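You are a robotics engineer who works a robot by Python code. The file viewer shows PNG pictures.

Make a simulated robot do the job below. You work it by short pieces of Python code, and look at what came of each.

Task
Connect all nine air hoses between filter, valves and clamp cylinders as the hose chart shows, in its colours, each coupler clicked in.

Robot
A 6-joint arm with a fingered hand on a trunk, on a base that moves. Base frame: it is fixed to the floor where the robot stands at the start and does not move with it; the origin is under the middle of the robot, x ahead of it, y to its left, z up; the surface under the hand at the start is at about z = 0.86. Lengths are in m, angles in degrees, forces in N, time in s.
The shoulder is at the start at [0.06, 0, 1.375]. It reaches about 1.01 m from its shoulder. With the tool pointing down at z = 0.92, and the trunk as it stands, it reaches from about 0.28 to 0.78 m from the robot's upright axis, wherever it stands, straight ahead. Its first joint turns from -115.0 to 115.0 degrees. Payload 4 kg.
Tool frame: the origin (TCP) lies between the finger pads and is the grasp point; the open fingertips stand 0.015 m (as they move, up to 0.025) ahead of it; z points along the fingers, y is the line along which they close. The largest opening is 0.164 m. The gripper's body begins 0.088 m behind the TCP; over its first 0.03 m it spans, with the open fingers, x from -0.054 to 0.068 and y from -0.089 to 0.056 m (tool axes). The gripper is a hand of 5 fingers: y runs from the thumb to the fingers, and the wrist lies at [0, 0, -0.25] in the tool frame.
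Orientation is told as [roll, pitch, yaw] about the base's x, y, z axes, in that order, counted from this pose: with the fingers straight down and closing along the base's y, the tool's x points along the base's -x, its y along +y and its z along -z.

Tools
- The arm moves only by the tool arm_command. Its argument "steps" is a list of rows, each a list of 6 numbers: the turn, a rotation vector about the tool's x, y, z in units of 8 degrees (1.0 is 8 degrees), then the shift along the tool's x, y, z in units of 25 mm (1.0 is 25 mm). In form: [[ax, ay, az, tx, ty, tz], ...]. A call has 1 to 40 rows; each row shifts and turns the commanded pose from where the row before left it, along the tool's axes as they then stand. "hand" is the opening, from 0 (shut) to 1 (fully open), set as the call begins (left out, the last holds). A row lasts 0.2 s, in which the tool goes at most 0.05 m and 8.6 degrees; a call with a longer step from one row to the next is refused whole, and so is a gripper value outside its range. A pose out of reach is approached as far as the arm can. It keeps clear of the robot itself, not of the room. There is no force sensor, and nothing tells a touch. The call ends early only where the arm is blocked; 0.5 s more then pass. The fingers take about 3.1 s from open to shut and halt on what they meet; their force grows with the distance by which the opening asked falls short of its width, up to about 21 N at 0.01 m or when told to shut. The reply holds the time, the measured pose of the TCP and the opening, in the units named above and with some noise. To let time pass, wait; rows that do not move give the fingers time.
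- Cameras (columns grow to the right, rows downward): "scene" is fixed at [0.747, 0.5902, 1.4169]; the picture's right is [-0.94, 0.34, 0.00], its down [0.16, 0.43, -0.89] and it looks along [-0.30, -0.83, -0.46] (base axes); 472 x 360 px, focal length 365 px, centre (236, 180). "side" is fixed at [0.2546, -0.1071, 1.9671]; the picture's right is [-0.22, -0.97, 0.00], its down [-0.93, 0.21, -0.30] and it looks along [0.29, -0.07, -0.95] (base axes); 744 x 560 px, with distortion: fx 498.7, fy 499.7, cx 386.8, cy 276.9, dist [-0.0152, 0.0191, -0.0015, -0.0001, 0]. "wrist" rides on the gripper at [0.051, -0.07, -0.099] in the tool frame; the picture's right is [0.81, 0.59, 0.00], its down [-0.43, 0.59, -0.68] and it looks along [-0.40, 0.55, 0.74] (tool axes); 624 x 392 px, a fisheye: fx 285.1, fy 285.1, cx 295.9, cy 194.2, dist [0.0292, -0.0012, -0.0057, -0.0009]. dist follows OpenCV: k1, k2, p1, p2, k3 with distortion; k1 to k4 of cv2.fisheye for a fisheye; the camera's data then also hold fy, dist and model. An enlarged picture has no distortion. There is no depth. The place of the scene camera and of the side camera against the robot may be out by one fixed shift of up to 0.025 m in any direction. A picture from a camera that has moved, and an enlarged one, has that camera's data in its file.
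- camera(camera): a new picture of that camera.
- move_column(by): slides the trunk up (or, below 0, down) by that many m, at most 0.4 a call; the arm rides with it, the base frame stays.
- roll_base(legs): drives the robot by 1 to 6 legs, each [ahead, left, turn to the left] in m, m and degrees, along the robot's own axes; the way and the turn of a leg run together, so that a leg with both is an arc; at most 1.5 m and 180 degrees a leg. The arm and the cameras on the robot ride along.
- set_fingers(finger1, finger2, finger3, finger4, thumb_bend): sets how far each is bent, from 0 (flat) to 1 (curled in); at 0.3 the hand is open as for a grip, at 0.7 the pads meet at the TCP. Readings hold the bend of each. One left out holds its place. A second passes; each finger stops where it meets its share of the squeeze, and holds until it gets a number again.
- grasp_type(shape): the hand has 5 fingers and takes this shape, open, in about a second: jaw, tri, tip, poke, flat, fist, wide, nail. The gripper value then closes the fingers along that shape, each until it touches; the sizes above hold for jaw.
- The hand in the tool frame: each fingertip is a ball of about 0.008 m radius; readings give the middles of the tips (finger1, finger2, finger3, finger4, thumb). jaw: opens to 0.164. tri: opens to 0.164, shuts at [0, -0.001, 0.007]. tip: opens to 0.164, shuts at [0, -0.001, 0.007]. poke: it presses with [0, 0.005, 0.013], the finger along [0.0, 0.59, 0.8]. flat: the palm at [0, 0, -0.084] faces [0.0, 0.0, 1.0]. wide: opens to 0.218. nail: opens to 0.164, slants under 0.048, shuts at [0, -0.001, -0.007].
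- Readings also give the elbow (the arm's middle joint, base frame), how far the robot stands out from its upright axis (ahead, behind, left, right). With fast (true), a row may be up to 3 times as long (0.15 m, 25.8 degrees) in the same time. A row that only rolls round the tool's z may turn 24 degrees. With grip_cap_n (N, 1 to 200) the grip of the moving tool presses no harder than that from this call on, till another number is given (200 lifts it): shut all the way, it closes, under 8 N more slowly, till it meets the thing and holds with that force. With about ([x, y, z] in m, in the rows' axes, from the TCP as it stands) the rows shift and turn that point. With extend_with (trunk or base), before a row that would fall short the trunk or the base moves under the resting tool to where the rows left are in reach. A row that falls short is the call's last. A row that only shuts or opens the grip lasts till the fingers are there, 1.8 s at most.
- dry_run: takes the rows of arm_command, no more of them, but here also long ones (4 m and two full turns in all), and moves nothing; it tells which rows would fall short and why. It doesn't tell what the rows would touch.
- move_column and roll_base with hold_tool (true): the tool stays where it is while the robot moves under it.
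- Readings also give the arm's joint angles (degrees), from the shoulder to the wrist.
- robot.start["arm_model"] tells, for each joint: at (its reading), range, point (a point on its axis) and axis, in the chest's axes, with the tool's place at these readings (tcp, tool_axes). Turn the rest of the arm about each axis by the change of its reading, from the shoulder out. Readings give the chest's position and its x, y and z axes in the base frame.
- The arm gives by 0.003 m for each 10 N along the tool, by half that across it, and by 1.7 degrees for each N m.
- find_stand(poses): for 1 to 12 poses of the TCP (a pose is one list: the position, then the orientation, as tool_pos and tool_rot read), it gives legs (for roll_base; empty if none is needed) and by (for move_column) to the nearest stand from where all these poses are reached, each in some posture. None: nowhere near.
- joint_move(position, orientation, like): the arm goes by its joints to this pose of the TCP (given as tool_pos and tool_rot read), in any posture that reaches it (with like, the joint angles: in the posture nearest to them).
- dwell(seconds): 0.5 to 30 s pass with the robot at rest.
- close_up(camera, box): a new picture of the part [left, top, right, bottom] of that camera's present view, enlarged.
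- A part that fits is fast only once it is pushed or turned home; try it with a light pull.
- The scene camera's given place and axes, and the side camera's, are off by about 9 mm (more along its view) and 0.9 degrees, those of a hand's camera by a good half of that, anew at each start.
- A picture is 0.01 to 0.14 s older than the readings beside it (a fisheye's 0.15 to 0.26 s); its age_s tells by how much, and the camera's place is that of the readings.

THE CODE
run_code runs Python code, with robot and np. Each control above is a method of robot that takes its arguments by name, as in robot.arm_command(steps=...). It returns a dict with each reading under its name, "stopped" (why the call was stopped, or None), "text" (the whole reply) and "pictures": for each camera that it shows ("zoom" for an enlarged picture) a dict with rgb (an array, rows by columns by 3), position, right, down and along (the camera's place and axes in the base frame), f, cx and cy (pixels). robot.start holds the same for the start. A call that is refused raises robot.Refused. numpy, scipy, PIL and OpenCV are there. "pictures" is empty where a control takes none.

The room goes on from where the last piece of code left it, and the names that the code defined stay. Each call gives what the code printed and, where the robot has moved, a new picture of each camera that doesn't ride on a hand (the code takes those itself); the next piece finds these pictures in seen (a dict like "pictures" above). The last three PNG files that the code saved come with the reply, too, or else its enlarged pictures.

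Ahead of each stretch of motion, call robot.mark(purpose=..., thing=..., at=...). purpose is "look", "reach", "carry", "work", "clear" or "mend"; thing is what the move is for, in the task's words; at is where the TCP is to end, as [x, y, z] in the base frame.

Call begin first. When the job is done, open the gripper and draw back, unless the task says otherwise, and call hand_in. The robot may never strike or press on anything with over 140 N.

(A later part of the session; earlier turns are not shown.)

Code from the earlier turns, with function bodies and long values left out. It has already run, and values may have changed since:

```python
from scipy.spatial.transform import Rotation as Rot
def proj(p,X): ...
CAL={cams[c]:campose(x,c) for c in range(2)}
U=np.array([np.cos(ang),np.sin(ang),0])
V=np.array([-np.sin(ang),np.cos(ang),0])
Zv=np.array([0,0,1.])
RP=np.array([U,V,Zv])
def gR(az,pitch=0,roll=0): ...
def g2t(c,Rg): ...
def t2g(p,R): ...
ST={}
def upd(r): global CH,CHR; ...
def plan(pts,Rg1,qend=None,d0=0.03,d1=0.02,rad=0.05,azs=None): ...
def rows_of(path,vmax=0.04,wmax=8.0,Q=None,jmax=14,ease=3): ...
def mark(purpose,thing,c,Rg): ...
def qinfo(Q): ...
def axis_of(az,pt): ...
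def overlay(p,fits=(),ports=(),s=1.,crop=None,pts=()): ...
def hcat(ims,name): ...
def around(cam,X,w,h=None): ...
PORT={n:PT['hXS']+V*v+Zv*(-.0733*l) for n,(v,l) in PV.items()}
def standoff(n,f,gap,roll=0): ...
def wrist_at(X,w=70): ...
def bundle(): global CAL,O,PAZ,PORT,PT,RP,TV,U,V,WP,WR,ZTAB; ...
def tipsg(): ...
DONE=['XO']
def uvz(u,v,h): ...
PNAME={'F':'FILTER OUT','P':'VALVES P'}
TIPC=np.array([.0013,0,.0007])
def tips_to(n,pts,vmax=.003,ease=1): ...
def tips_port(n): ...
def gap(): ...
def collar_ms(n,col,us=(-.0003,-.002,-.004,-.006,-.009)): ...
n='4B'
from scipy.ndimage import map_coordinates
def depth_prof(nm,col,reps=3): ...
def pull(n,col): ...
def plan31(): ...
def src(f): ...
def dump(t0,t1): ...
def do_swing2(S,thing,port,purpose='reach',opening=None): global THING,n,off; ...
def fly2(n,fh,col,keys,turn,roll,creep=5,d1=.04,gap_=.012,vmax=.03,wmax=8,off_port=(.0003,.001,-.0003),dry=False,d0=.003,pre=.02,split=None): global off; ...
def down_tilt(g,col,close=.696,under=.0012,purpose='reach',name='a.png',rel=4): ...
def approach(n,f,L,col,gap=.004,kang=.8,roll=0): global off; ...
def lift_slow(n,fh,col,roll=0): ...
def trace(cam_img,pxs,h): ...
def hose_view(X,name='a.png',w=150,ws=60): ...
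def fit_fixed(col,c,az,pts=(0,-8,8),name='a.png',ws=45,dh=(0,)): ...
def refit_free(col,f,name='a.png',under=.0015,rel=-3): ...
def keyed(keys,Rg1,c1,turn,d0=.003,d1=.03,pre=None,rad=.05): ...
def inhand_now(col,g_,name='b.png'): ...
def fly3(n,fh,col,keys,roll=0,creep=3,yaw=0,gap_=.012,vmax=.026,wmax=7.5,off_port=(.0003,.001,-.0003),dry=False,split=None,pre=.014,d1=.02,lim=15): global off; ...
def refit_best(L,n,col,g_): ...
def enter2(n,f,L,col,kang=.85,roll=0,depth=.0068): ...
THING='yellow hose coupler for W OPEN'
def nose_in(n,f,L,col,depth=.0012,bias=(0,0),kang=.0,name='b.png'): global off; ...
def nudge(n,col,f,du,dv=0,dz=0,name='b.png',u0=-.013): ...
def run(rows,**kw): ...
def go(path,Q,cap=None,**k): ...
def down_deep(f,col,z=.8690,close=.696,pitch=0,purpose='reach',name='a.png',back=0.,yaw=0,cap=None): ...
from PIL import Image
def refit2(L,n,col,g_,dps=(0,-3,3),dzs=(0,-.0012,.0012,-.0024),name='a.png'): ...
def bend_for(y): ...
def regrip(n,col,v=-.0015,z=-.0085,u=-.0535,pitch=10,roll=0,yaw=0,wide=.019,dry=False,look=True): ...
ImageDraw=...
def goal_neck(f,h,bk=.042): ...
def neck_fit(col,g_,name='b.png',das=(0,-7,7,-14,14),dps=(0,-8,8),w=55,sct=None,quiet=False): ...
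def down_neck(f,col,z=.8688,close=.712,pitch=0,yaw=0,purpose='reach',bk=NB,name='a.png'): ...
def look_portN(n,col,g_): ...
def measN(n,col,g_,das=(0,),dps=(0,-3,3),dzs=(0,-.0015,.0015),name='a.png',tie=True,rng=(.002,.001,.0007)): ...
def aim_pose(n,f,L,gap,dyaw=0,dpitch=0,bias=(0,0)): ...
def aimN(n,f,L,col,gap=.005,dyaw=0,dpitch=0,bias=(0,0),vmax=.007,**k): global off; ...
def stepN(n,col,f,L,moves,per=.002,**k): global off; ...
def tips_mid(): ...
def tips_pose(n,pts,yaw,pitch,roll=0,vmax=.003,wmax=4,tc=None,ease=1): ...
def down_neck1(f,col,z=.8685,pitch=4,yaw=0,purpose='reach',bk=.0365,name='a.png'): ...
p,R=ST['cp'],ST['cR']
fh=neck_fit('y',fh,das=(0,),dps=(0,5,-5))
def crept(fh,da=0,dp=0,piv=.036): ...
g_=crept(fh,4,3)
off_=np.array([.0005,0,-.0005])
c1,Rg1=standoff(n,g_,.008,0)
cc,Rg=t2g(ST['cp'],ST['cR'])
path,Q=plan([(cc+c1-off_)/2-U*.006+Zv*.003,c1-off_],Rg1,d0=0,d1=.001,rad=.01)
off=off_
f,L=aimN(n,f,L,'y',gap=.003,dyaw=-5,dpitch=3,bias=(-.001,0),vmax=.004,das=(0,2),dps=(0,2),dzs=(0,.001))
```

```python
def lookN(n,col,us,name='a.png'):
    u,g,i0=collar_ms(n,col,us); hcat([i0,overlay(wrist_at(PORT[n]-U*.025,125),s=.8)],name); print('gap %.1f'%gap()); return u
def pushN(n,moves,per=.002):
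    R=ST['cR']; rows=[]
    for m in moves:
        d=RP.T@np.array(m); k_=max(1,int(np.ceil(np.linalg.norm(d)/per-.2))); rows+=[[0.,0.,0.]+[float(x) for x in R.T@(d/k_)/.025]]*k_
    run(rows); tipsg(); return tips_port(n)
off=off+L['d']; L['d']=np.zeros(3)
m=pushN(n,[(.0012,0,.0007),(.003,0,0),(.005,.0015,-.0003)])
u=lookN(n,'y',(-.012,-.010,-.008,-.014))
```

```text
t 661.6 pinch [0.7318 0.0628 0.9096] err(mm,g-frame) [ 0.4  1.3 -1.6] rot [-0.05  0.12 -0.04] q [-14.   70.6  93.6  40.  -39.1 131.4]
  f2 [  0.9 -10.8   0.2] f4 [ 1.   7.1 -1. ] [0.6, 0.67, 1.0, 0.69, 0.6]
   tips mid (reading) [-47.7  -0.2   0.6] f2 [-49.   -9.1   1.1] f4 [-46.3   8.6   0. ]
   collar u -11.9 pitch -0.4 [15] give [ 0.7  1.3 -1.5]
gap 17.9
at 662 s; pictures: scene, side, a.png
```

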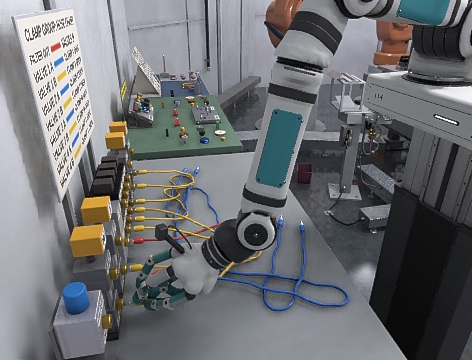

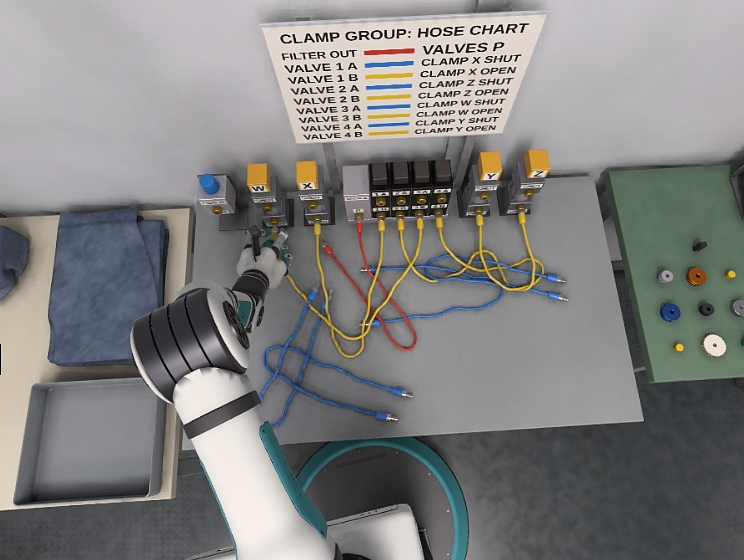

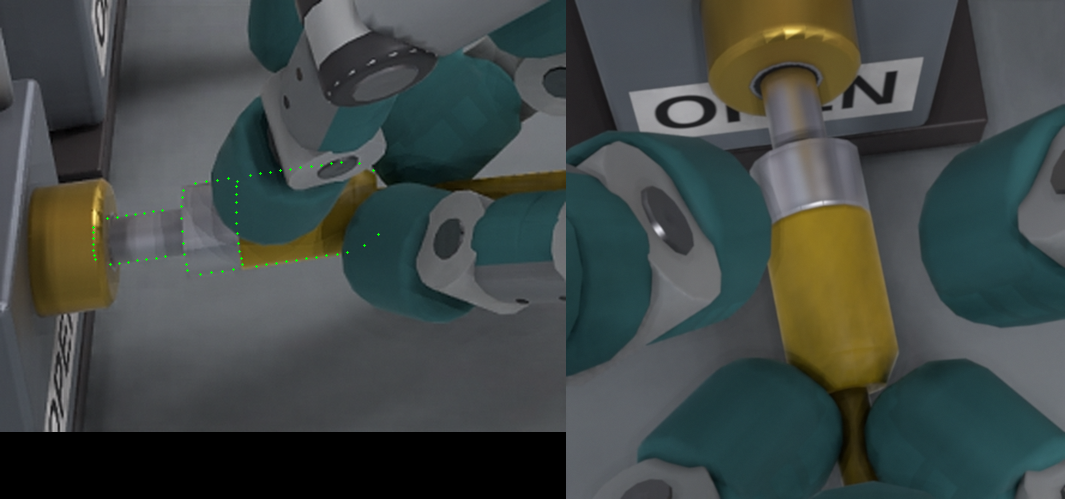

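```python
def press_rel(n,du,dv=0,dz=0,dyaw=0,dpitch=0,per=.0022,frac=1.):
    tc=tips_mid(); cc,Rg=t2g(ST['cp'],ST['cR']); P0=cc+Rg@tc; out=[]
    for t in np.linspace(0,1,21):
        s=min(1,t/frac); R_=Rot.from_rotvec(Zv*np.radians(dyaw*s)).as_matrix()@Rot.from_rotvec(-V*np.radians(dpitch*s)).as_matrix()@Rg
        out.append(g2t(P0+RP.T@np.array([du,dv,dz])*t-R_@tc,R_))
    run(rows_of(out,vmax=per,wmax=3,ease=1)); tipsg(); return tips_port(n)
m=press_rel(n,.011,0,.0008,dyaw=5)
u=lookN(n,'y',(-.010,-.008,-.006,-.004,-.012))
```

```text
t 663.2 pinch [0.7374 0.0617 0.9116] err(mm,g-frame) [-4.5  1.  -0.1] rot [-0.06  0.41  0.12] q [-11.8  70.5  93.5  31.5 -37.4 133.7]
  f2 [  2.7 -10.1   2.8] f4 [ 0.8  6.8 -2.7] [0.6, 0.69, 1.0, 0.68, 0.6]
   tips mid (reading) [-41.   -0.1   3.1] f2 [-40.6  -8.6   5.8] f4 [-41.4   8.4   0.3]
   collar u -6.7 pitch 0.3 [13] give [-4.4  1.2 -0.3]
gap 17.9
at 664 s; pictures: scene, side, a.png
```

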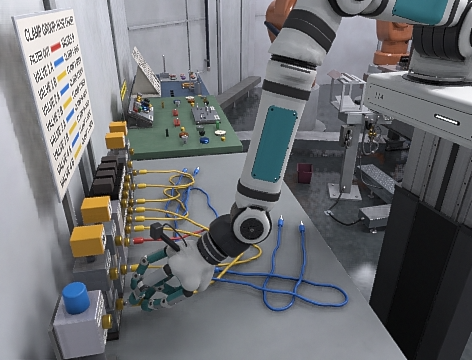

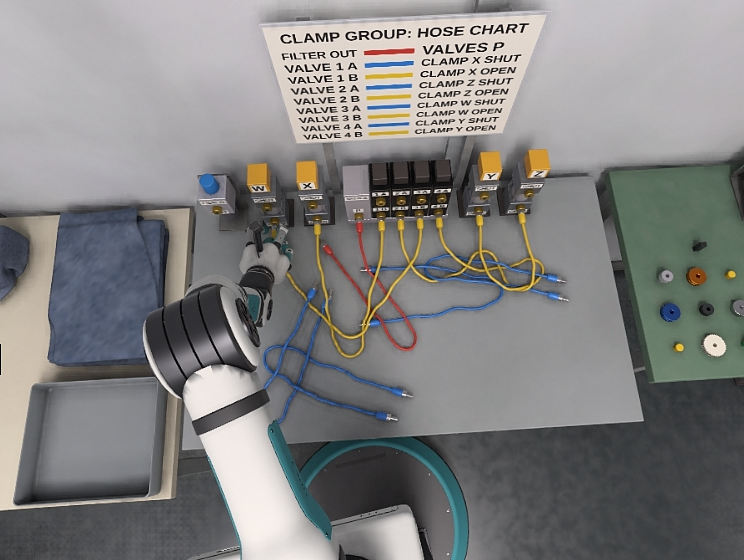

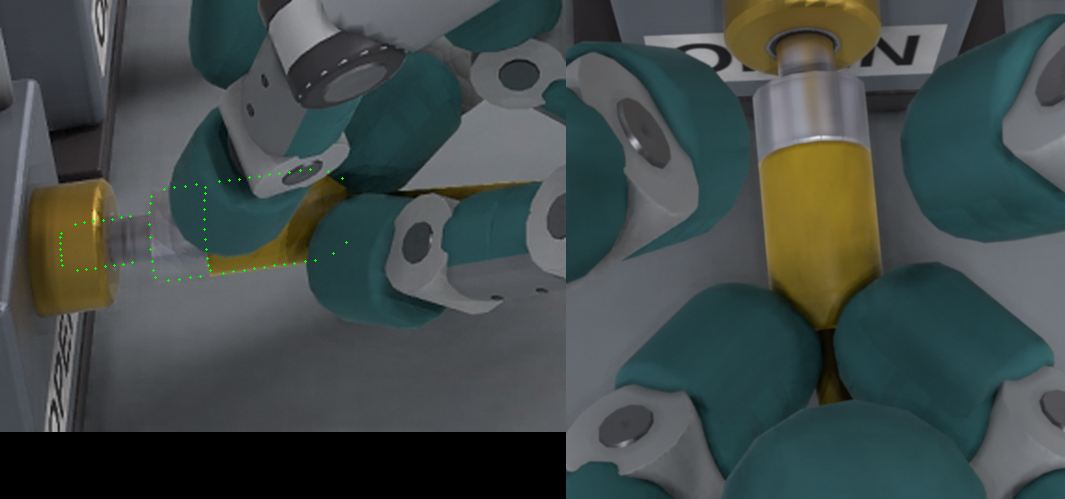

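```python
m=pushN(n,[(.0015,0,-.0022),(.006,0,-.0014)])
u=lookN(n,'y',(-.0003,-.002,-.004,-.006))
```

```text
t 665.6 pinch [0.7396 0.0614 0.911 ] err(mm,g-frame) [-9.6  0.8  3.2] rot [-0.24  0.53 -0.16] q [-11.8  70.9  92.7  32.  -36.8 133. ]
  f2 [  1.4 -10.6   0.9] f4 [ 0.8  6.8 -2.7] [0.6, 0.68, 1.0, 0.68, 0.6]
   tips mid (reading) [-39.4  -0.3   1.5] f2 [-39.7  -9.    3.3] f4 [-39.1   8.4  -0.4]
   collar u -6.5 pitch 2.3 [11] give [-9.7  1.3  2.7]
gap 17.8
at 666 s; pictures: scene, side, a.png
```

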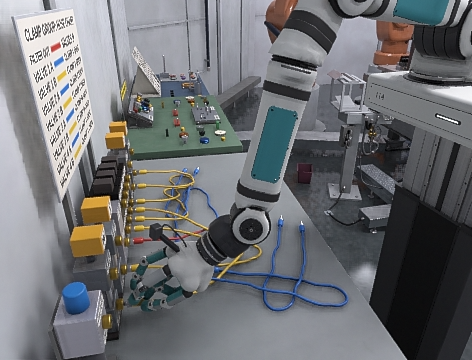

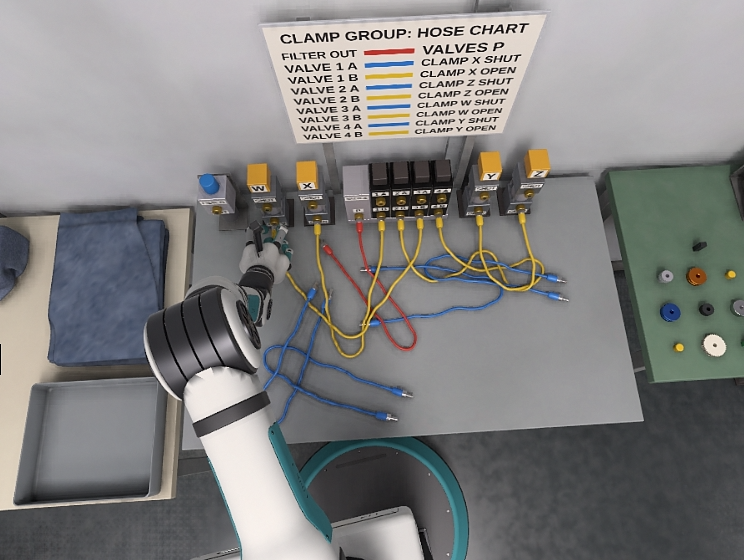

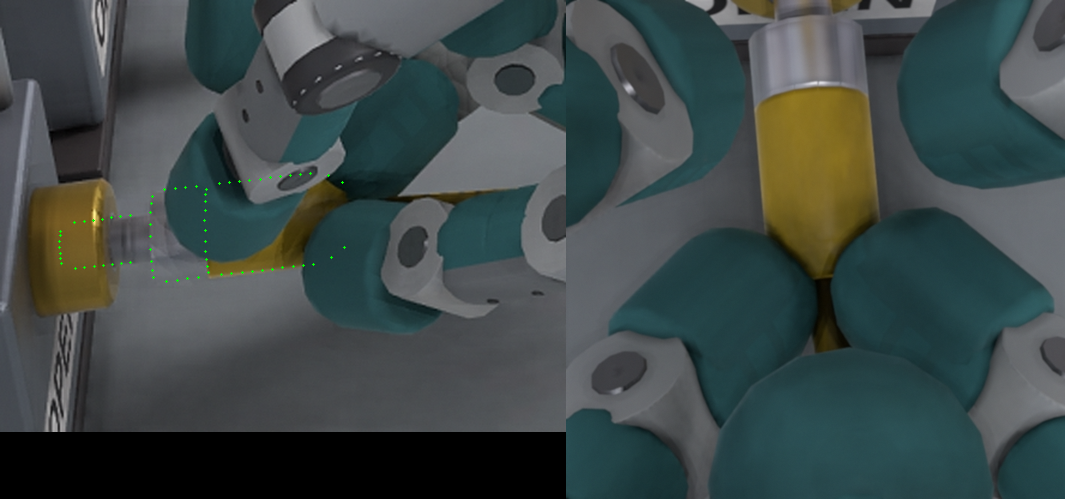

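```python
m=pushN(n,[(.002,-.0004,.0012),(.002,-.0003,.0006)])
u=lookN(n,'y',(-.0003,-.002,-.004,-.006))
```

```text
t 666.3 pinch [0.7409 0.0601 0.9127] err(mm,g-frame) [-12.    0.3   3.2] rot [-0.25  0.81 -0.1 ] q [-11.6  70.7  92.5  32.2 -36.1 132.5]
  f2 [  1.1 -10.1   1. ] f4 [ 0.2  7.  -4.5] [0.6, 0.68, 1.0, 0.67, 0.6]
   tips mid (reading) [-38.3  -1.    2.2] f2 [-38.4  -9.6   5. ] f4 [-38.2   7.6  -0.5]
   collar u -6.4 pitch 3.0 [10] give [-12.2   0.9   2.6]
gap 18.0
at 666 s; pictures: scene, side, a.png
```

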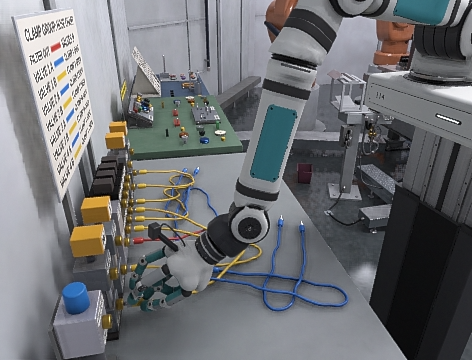

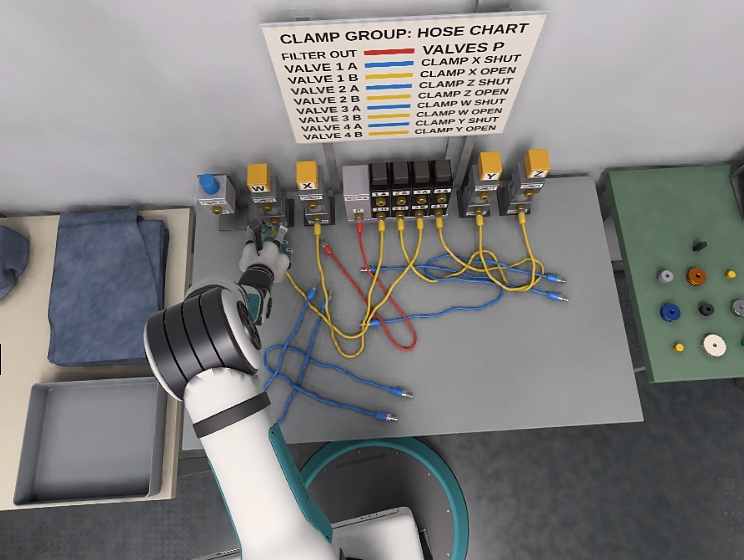

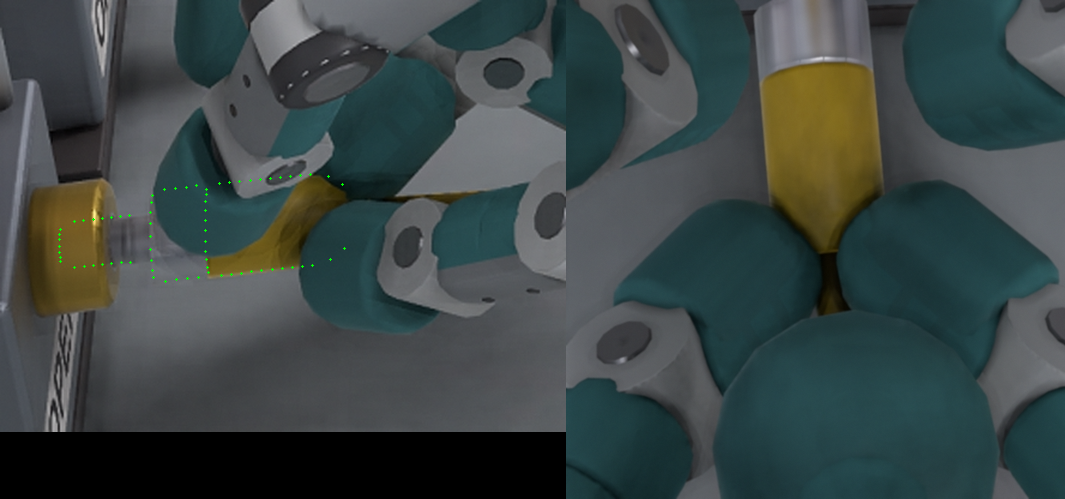

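```python
m=pushN(n,[(-.0145,.0005,.0012)],per=.004)
u=lookN(n,'y',(-.0065,-.008,-.010,-.012))
```

```text
t 667.5 pinch [0.7382 0.0613 0.9118] err(mm,g-frame) [-0.6  1.1  0.5] rot [ 0.06  0.37 -0.04] q [-11.9  70.4  93.7  31.4 -37.6 133.8]
  f2 [ 2.3 -9.4  2.9] f4 [ 1.5  6.8 -2.2] [0.6, 0.69, 1.0, 0.68, 0.6]
   tips mid (reading) [-39.9  -0.    3.5] f2 [-40.1  -8.1   6. ] f4 [-39.8   8.1   1. ]
   collar u -6.4 pitch 1.9 [12] give [-0.5  1.1  0.5]
gap 17.0
at 668 s; pictures: scene, side, a.png
```

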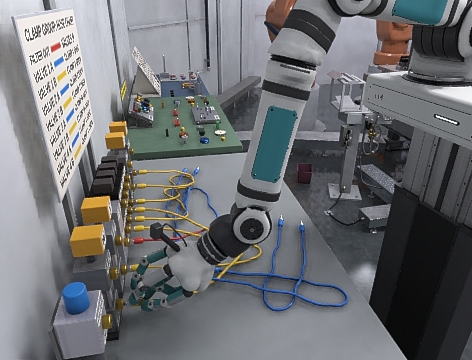

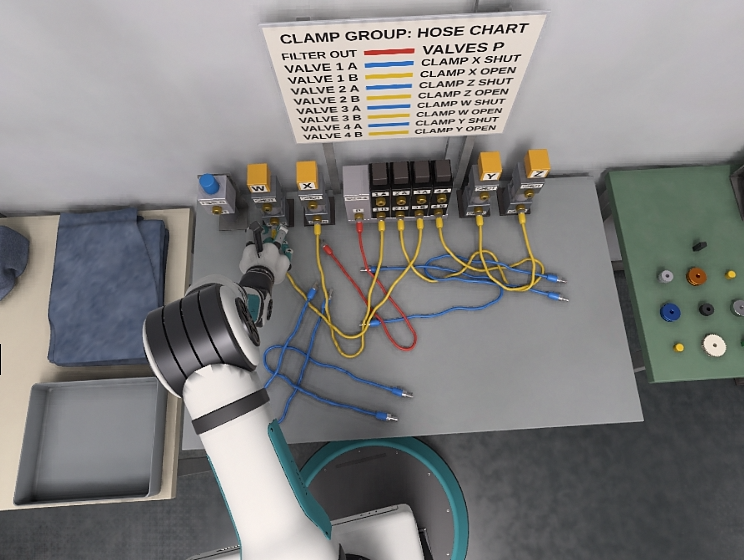

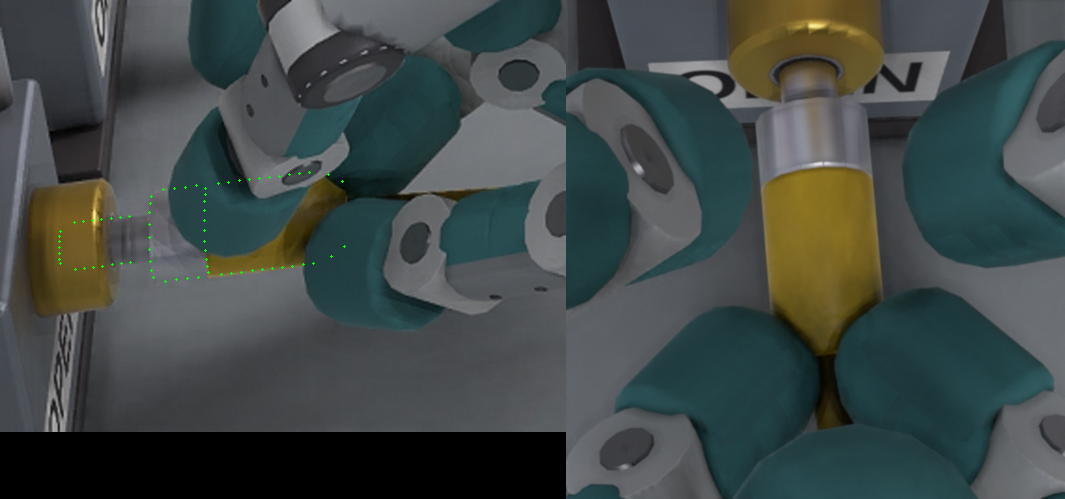

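```python
def recentre(n,col,uc,roll=0,pitch=20,z=-.0018,v=0,yaw=0):
    robot.mark(purpose='work',thing=THING+', into '+PNAME[n],at=[float(x) for x in ST['cp']+U*.012])
    upd(robot.set_fingers(finger2=.662,finger4=.662))
    m=tips_pose(n,[(uc-.0395,v,z)],yaw,pitch,roll,vmax=.003,wmax=6,tc=TIPC)
    upd(robot.set_fingers(finger2=.70,finger4=.70)); tipsg(); return tips_port(n)
m=recentre(n,'y',-.0064)
u=lookN(n,'y',(-.0065,-.008,-.010,-.012))
```

```text
t 670.2 pinch [0.7346 0.0611 0.9061] err(mm,g-frame) [ 1.4  0.4 -0.9] rot [ 0.04 -0.02  0.01] q [-12.9  78.7  93.   24.1 -60.6 140.4]
  f2 [  0.1 -14.7  -0.2] f4 [-0.3 15.   0.3] [0.6, 0.66, 1.0, 0.66, 0.6]
   tips mid (reading) [-45.5   0.7  -2.6] f2 [-45.2 -14.1  -2.7] f4 [-45.7  15.5  -2.4]
  f2 [  1.6 -11.    0.6] f4 [0.9 8.6 1.6] [0.6, 0.68, 1.0, 0.69, 0.6]
   tips mid (reading) [-45.   -0.9  -0.9] f2 [-44.5 -10.7  -1.3] f4 [-45.5   9.   -0.5]
   collar u -6.4 pitch 1.2 [23] give [ 1.2  0.2 -0.2]
gap 19.7
at 671 s; pictures: scene, side, a.png
```

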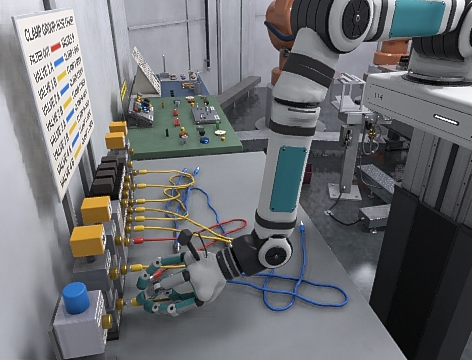

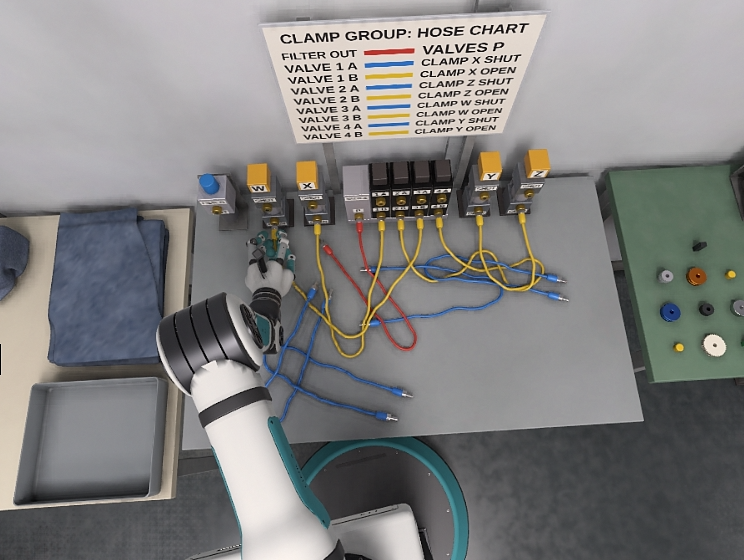

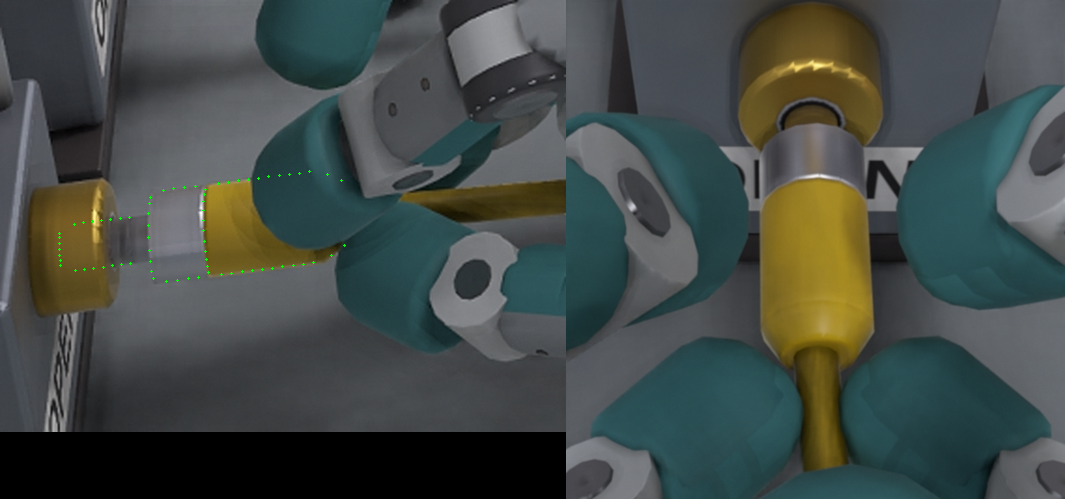

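```python
tips_to(n,[(-.040,0,-.0006),(-.034,0,.0003),(-.029,0,.0012)]); m=tips_port(n)
u=lookN(n,'y',(-.0003,-.002,-.004,-.0065))
```

```text
t 672.7 pinch [0.7436 0.0598 0.9063] err(mm,g-frame) [-6.8  0.7 -1. ] rot [-0.19  0.51  0.11] q [-12.3  78.9  91.3  23.9 -58.4 139.6]
  f2 [ 3.3 -9.6  3.1] f4 [2.4 8.5 3.4] [0.6, 0.69, 1.0, 0.7, 0.6]
   tips mid (reading) [-34.6   0.2   1.6] f2 [-34.1  -8.8   1.6] f4 [-35.1   9.3   1.5]
   collar u 0.2 pitch -1.3 [22] give [-6.   0.7 -3.2]
gap 18.1
at 673 s; pictures: scene, side, a.png
```

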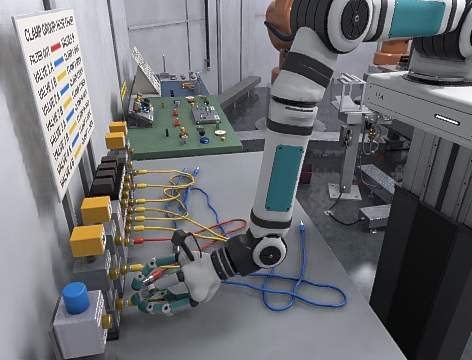

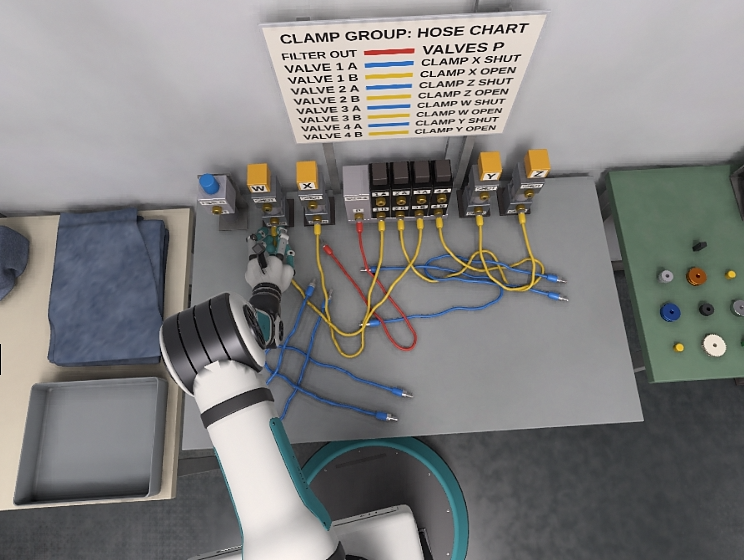

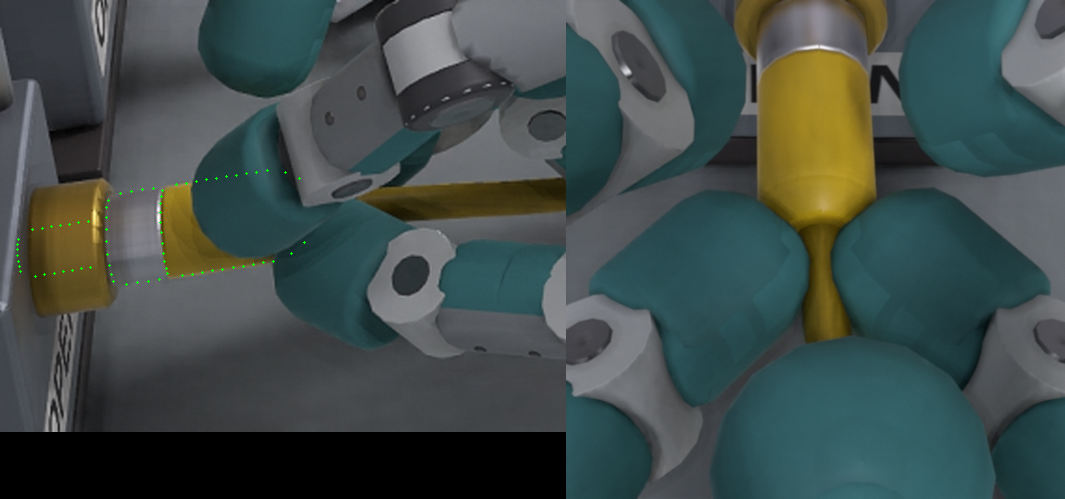

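```python
d0=depth_prof(n,'y',2)
if d0>9.05: tips_to(n,[(-.026,0,.0015)]); d0=depth_prof(n,'y',2)
d=pull(n,'y'); depth_prof(n,'y',3)
```

```text
WO sleeve front -9.00 boss front -0.12 -> 8.88 [8.87 8.88]
t 674.4 pinch [0.7374 0.0615 0.9076] err(mm,g-frame) [ 2.5  1.3 -1.7] rot [-0.12 -0.05 -0.14] q [-12.8  78.5  92.9  24.1 -60.3 140.3]
  f2 [  2.9 -10.6   0.9] f4 [2.6 8.8 0.6] [0.6, 0.68, 1.0, 0.68, 0.6]
   tips mid (reading) [-40.4   0.5   0.5] f2 [-40.3  -9.3   0.7] f4 [-40.4  10.2   0.3]
   collar u 0.3 pitch -0.4 [25] give [ 3.   1.3 -0.7]
WO sleeve front -9.01 boss front -0.14 -> 8.87 [8.87]
WO sleeve front -9.01 boss front -0.14 -> 8.87 [8.87 8.87 8.87]
at 674 s; pictures: scene, side, a.png
```

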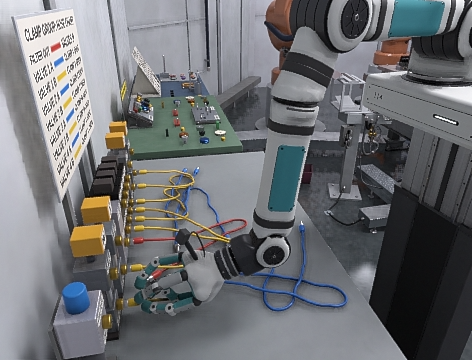

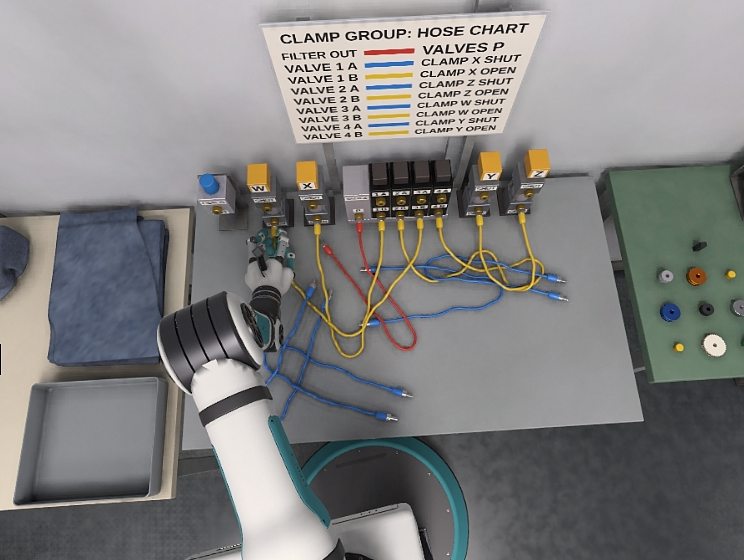

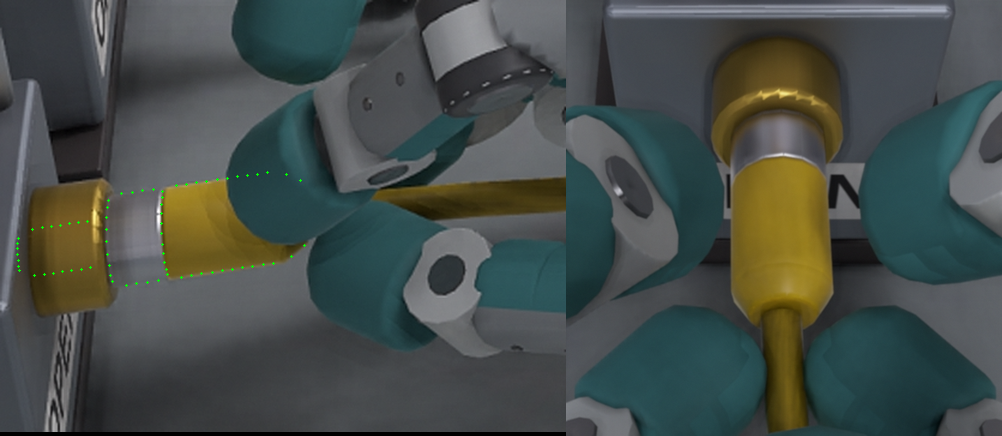

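```python
DONE.append('WO') if isinstance(DONE,list) else DONE.add('WO')
def topview(cam,u0=-.50,u1=.03,v0=-.62,v1=.30,ppm=1600,h=.004,zooms=None):
    us=np.arange(u1,u0,-1/ppm); vs=np.arange(v1,v0,-1/ppm); UU,VV=np.meshgrid(us,vs,indexing='ij'); P=uvz(0,0,h)+UU.reshape(-1,1)*U+VV.reshape(-1,1)*V
    out=np.zeros((len(P),3)); wt=np.zeros(len(P))
    nu=max(1,int(np.ceil((u1-u0)/.2))); nv=max(1,int(np.ceil((v1-v0)/.25)))
    for i in range(nu):
        for j in range(nv):
            X=uvz(u0+(i+.5)*(u1-u0)/nu,v0+(j+.5)*(v1-v0)/nv,h); d=np.linalg.norm(X-CAL[cam][0]); fo=499 if cam=='side' else 365
            try: z=around(cam,X,fo*.36/d)
            except Exception as e: print(e); continue
            px=proj(z,P); H,W=z['rgb'].shape[:2]; w=np.clip(np.minimum(np.minimum(px[:,0],W-1-px[:,0]),np.minimum(px[:,1],H-1-px[:,1])),0,None)**2; k=w>0
            for c in range(3): out[k,c]+=w[k]*map_coordinates(z['rgb'][...,c].astype(float),[px[k,1],px[k,0]],order=1)
            wt+=w
    im=Image.fromarray((out/np.maximum(wt,1e-9)[:,None]).reshape(len(us),len(vs),3).clip(0,255).astype(np.uint8)); D=ImageDraw.Draw(im)
    for u in np.arange(np.ceil(u0*10)/10,u1,.1): y=(u1-u)*ppm; D.line([0,y,14,y],fill=(255,0,255)); D.text((16,y-5),'%.1f'%u,fill=(255,0,255))
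    for v in np.arange(np.ceil(v0*10)/10,v1,.1):
        x=(v1-v)*ppm; D.text((x+2,2),'%.1f'%v,fill=(255,0,255))
        for u in np.arange(np.ceil(u0*10)/10,u1,.1): y=(u1-u)*ppm; D.line([x-3,y,x+3,y],fill=(255,0,255)); D.line([x,y-3,x,y+3],fill=(255,0,255))
    return im
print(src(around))
topview('side').save('a.png'); topview('scene').save('b.png')
```

```text
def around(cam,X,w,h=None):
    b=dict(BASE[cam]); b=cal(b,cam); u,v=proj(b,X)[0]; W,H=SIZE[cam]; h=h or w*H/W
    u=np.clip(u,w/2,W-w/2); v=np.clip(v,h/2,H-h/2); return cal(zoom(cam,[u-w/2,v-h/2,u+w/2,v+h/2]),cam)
at 674 s; pictures: a.png, b.png
```

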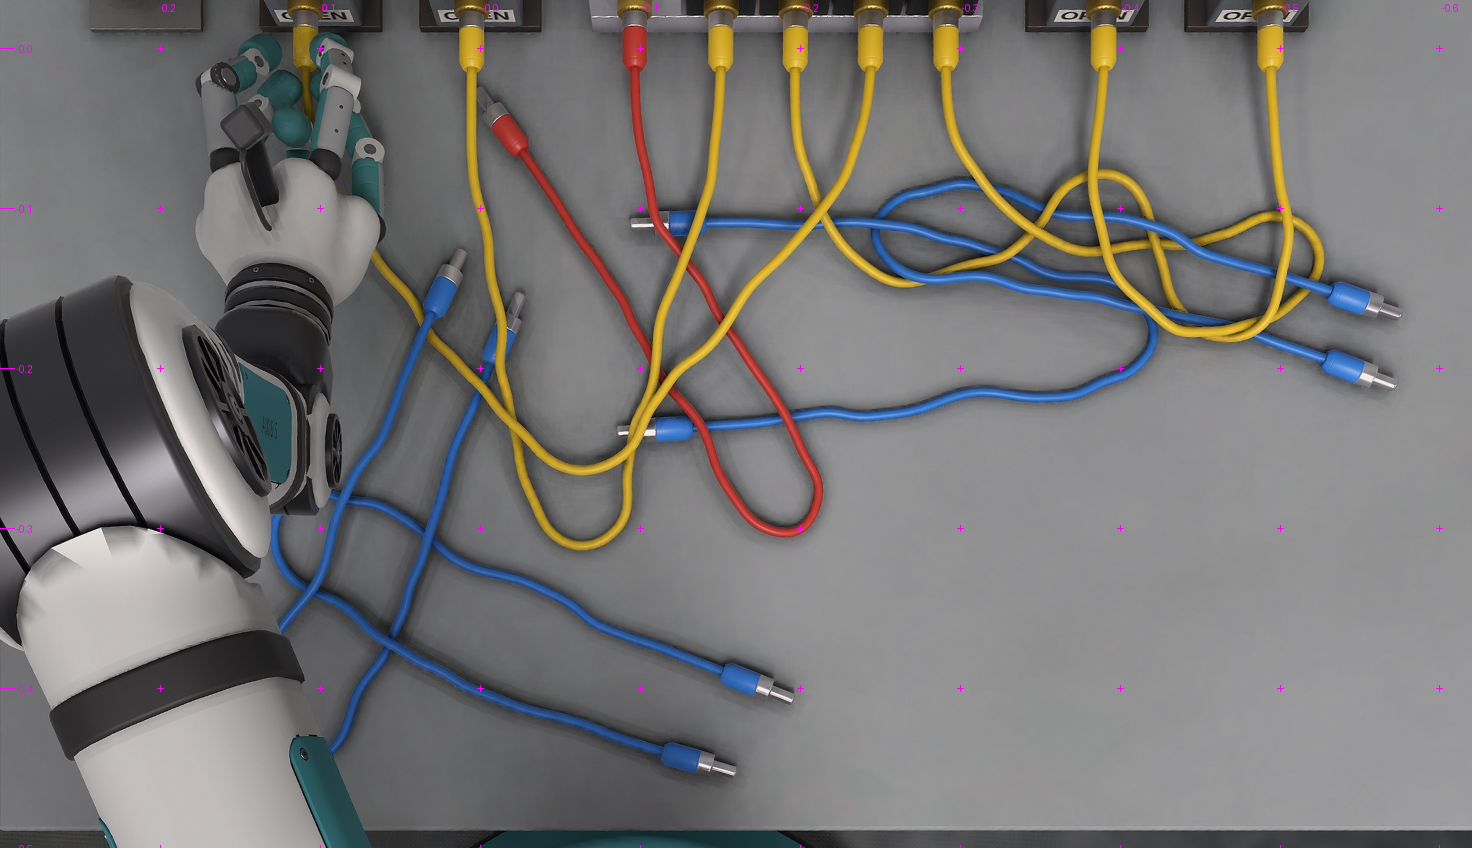

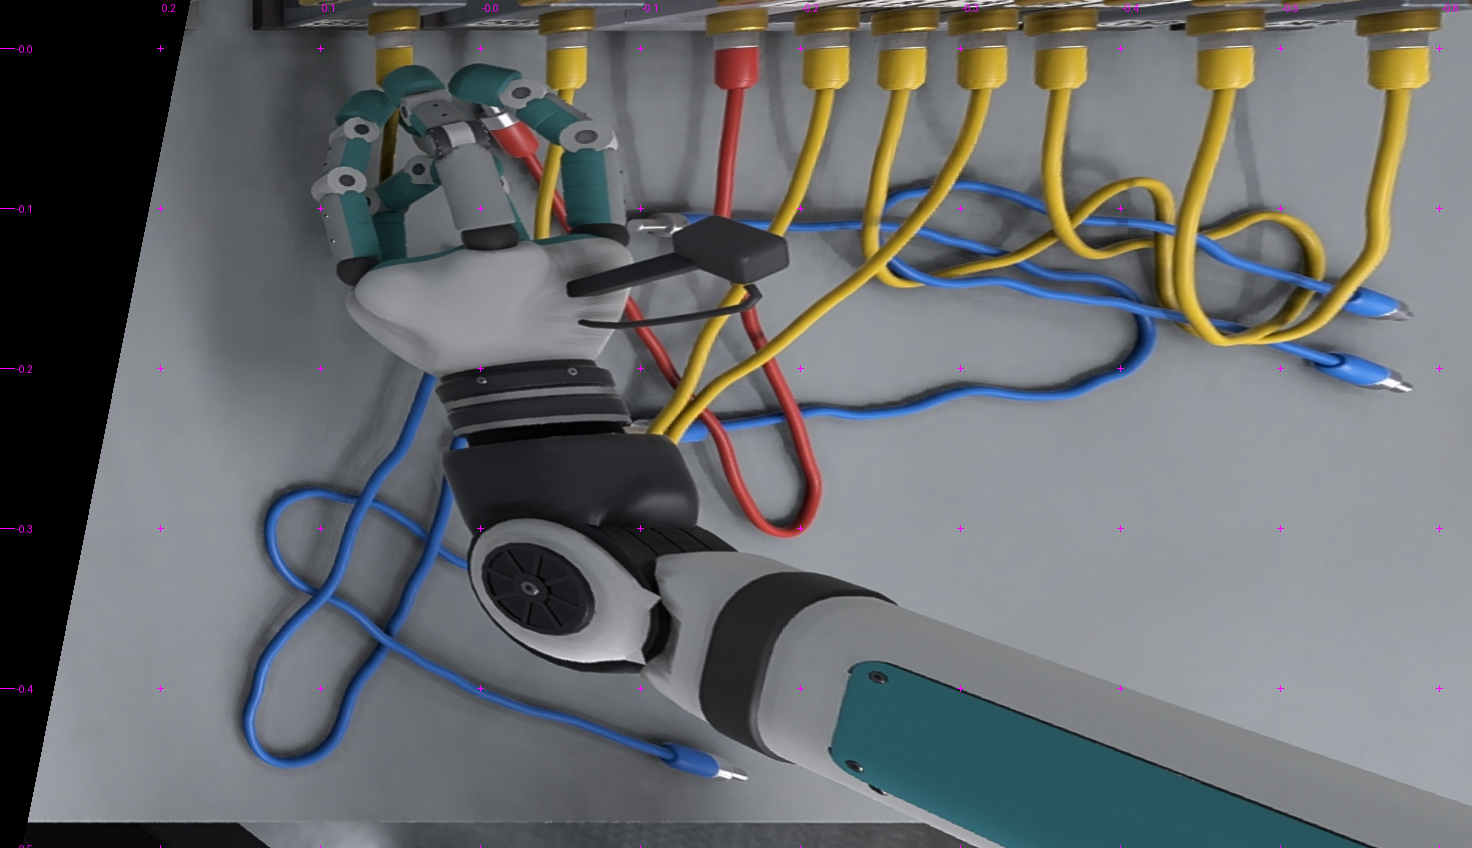

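```python
topview('side',-.26,-.02,-.60,-.18,ppm=3500).save('a.png'); topview('scene',-.26,-.02,-.60,-.18,ppm=3500).save('b.png'); topview('side',-.40,-.0,-.24,.16,ppm=3000).save('c.png')
```

```text
at 674 s; pictures: a.png, b.png, c.png
```

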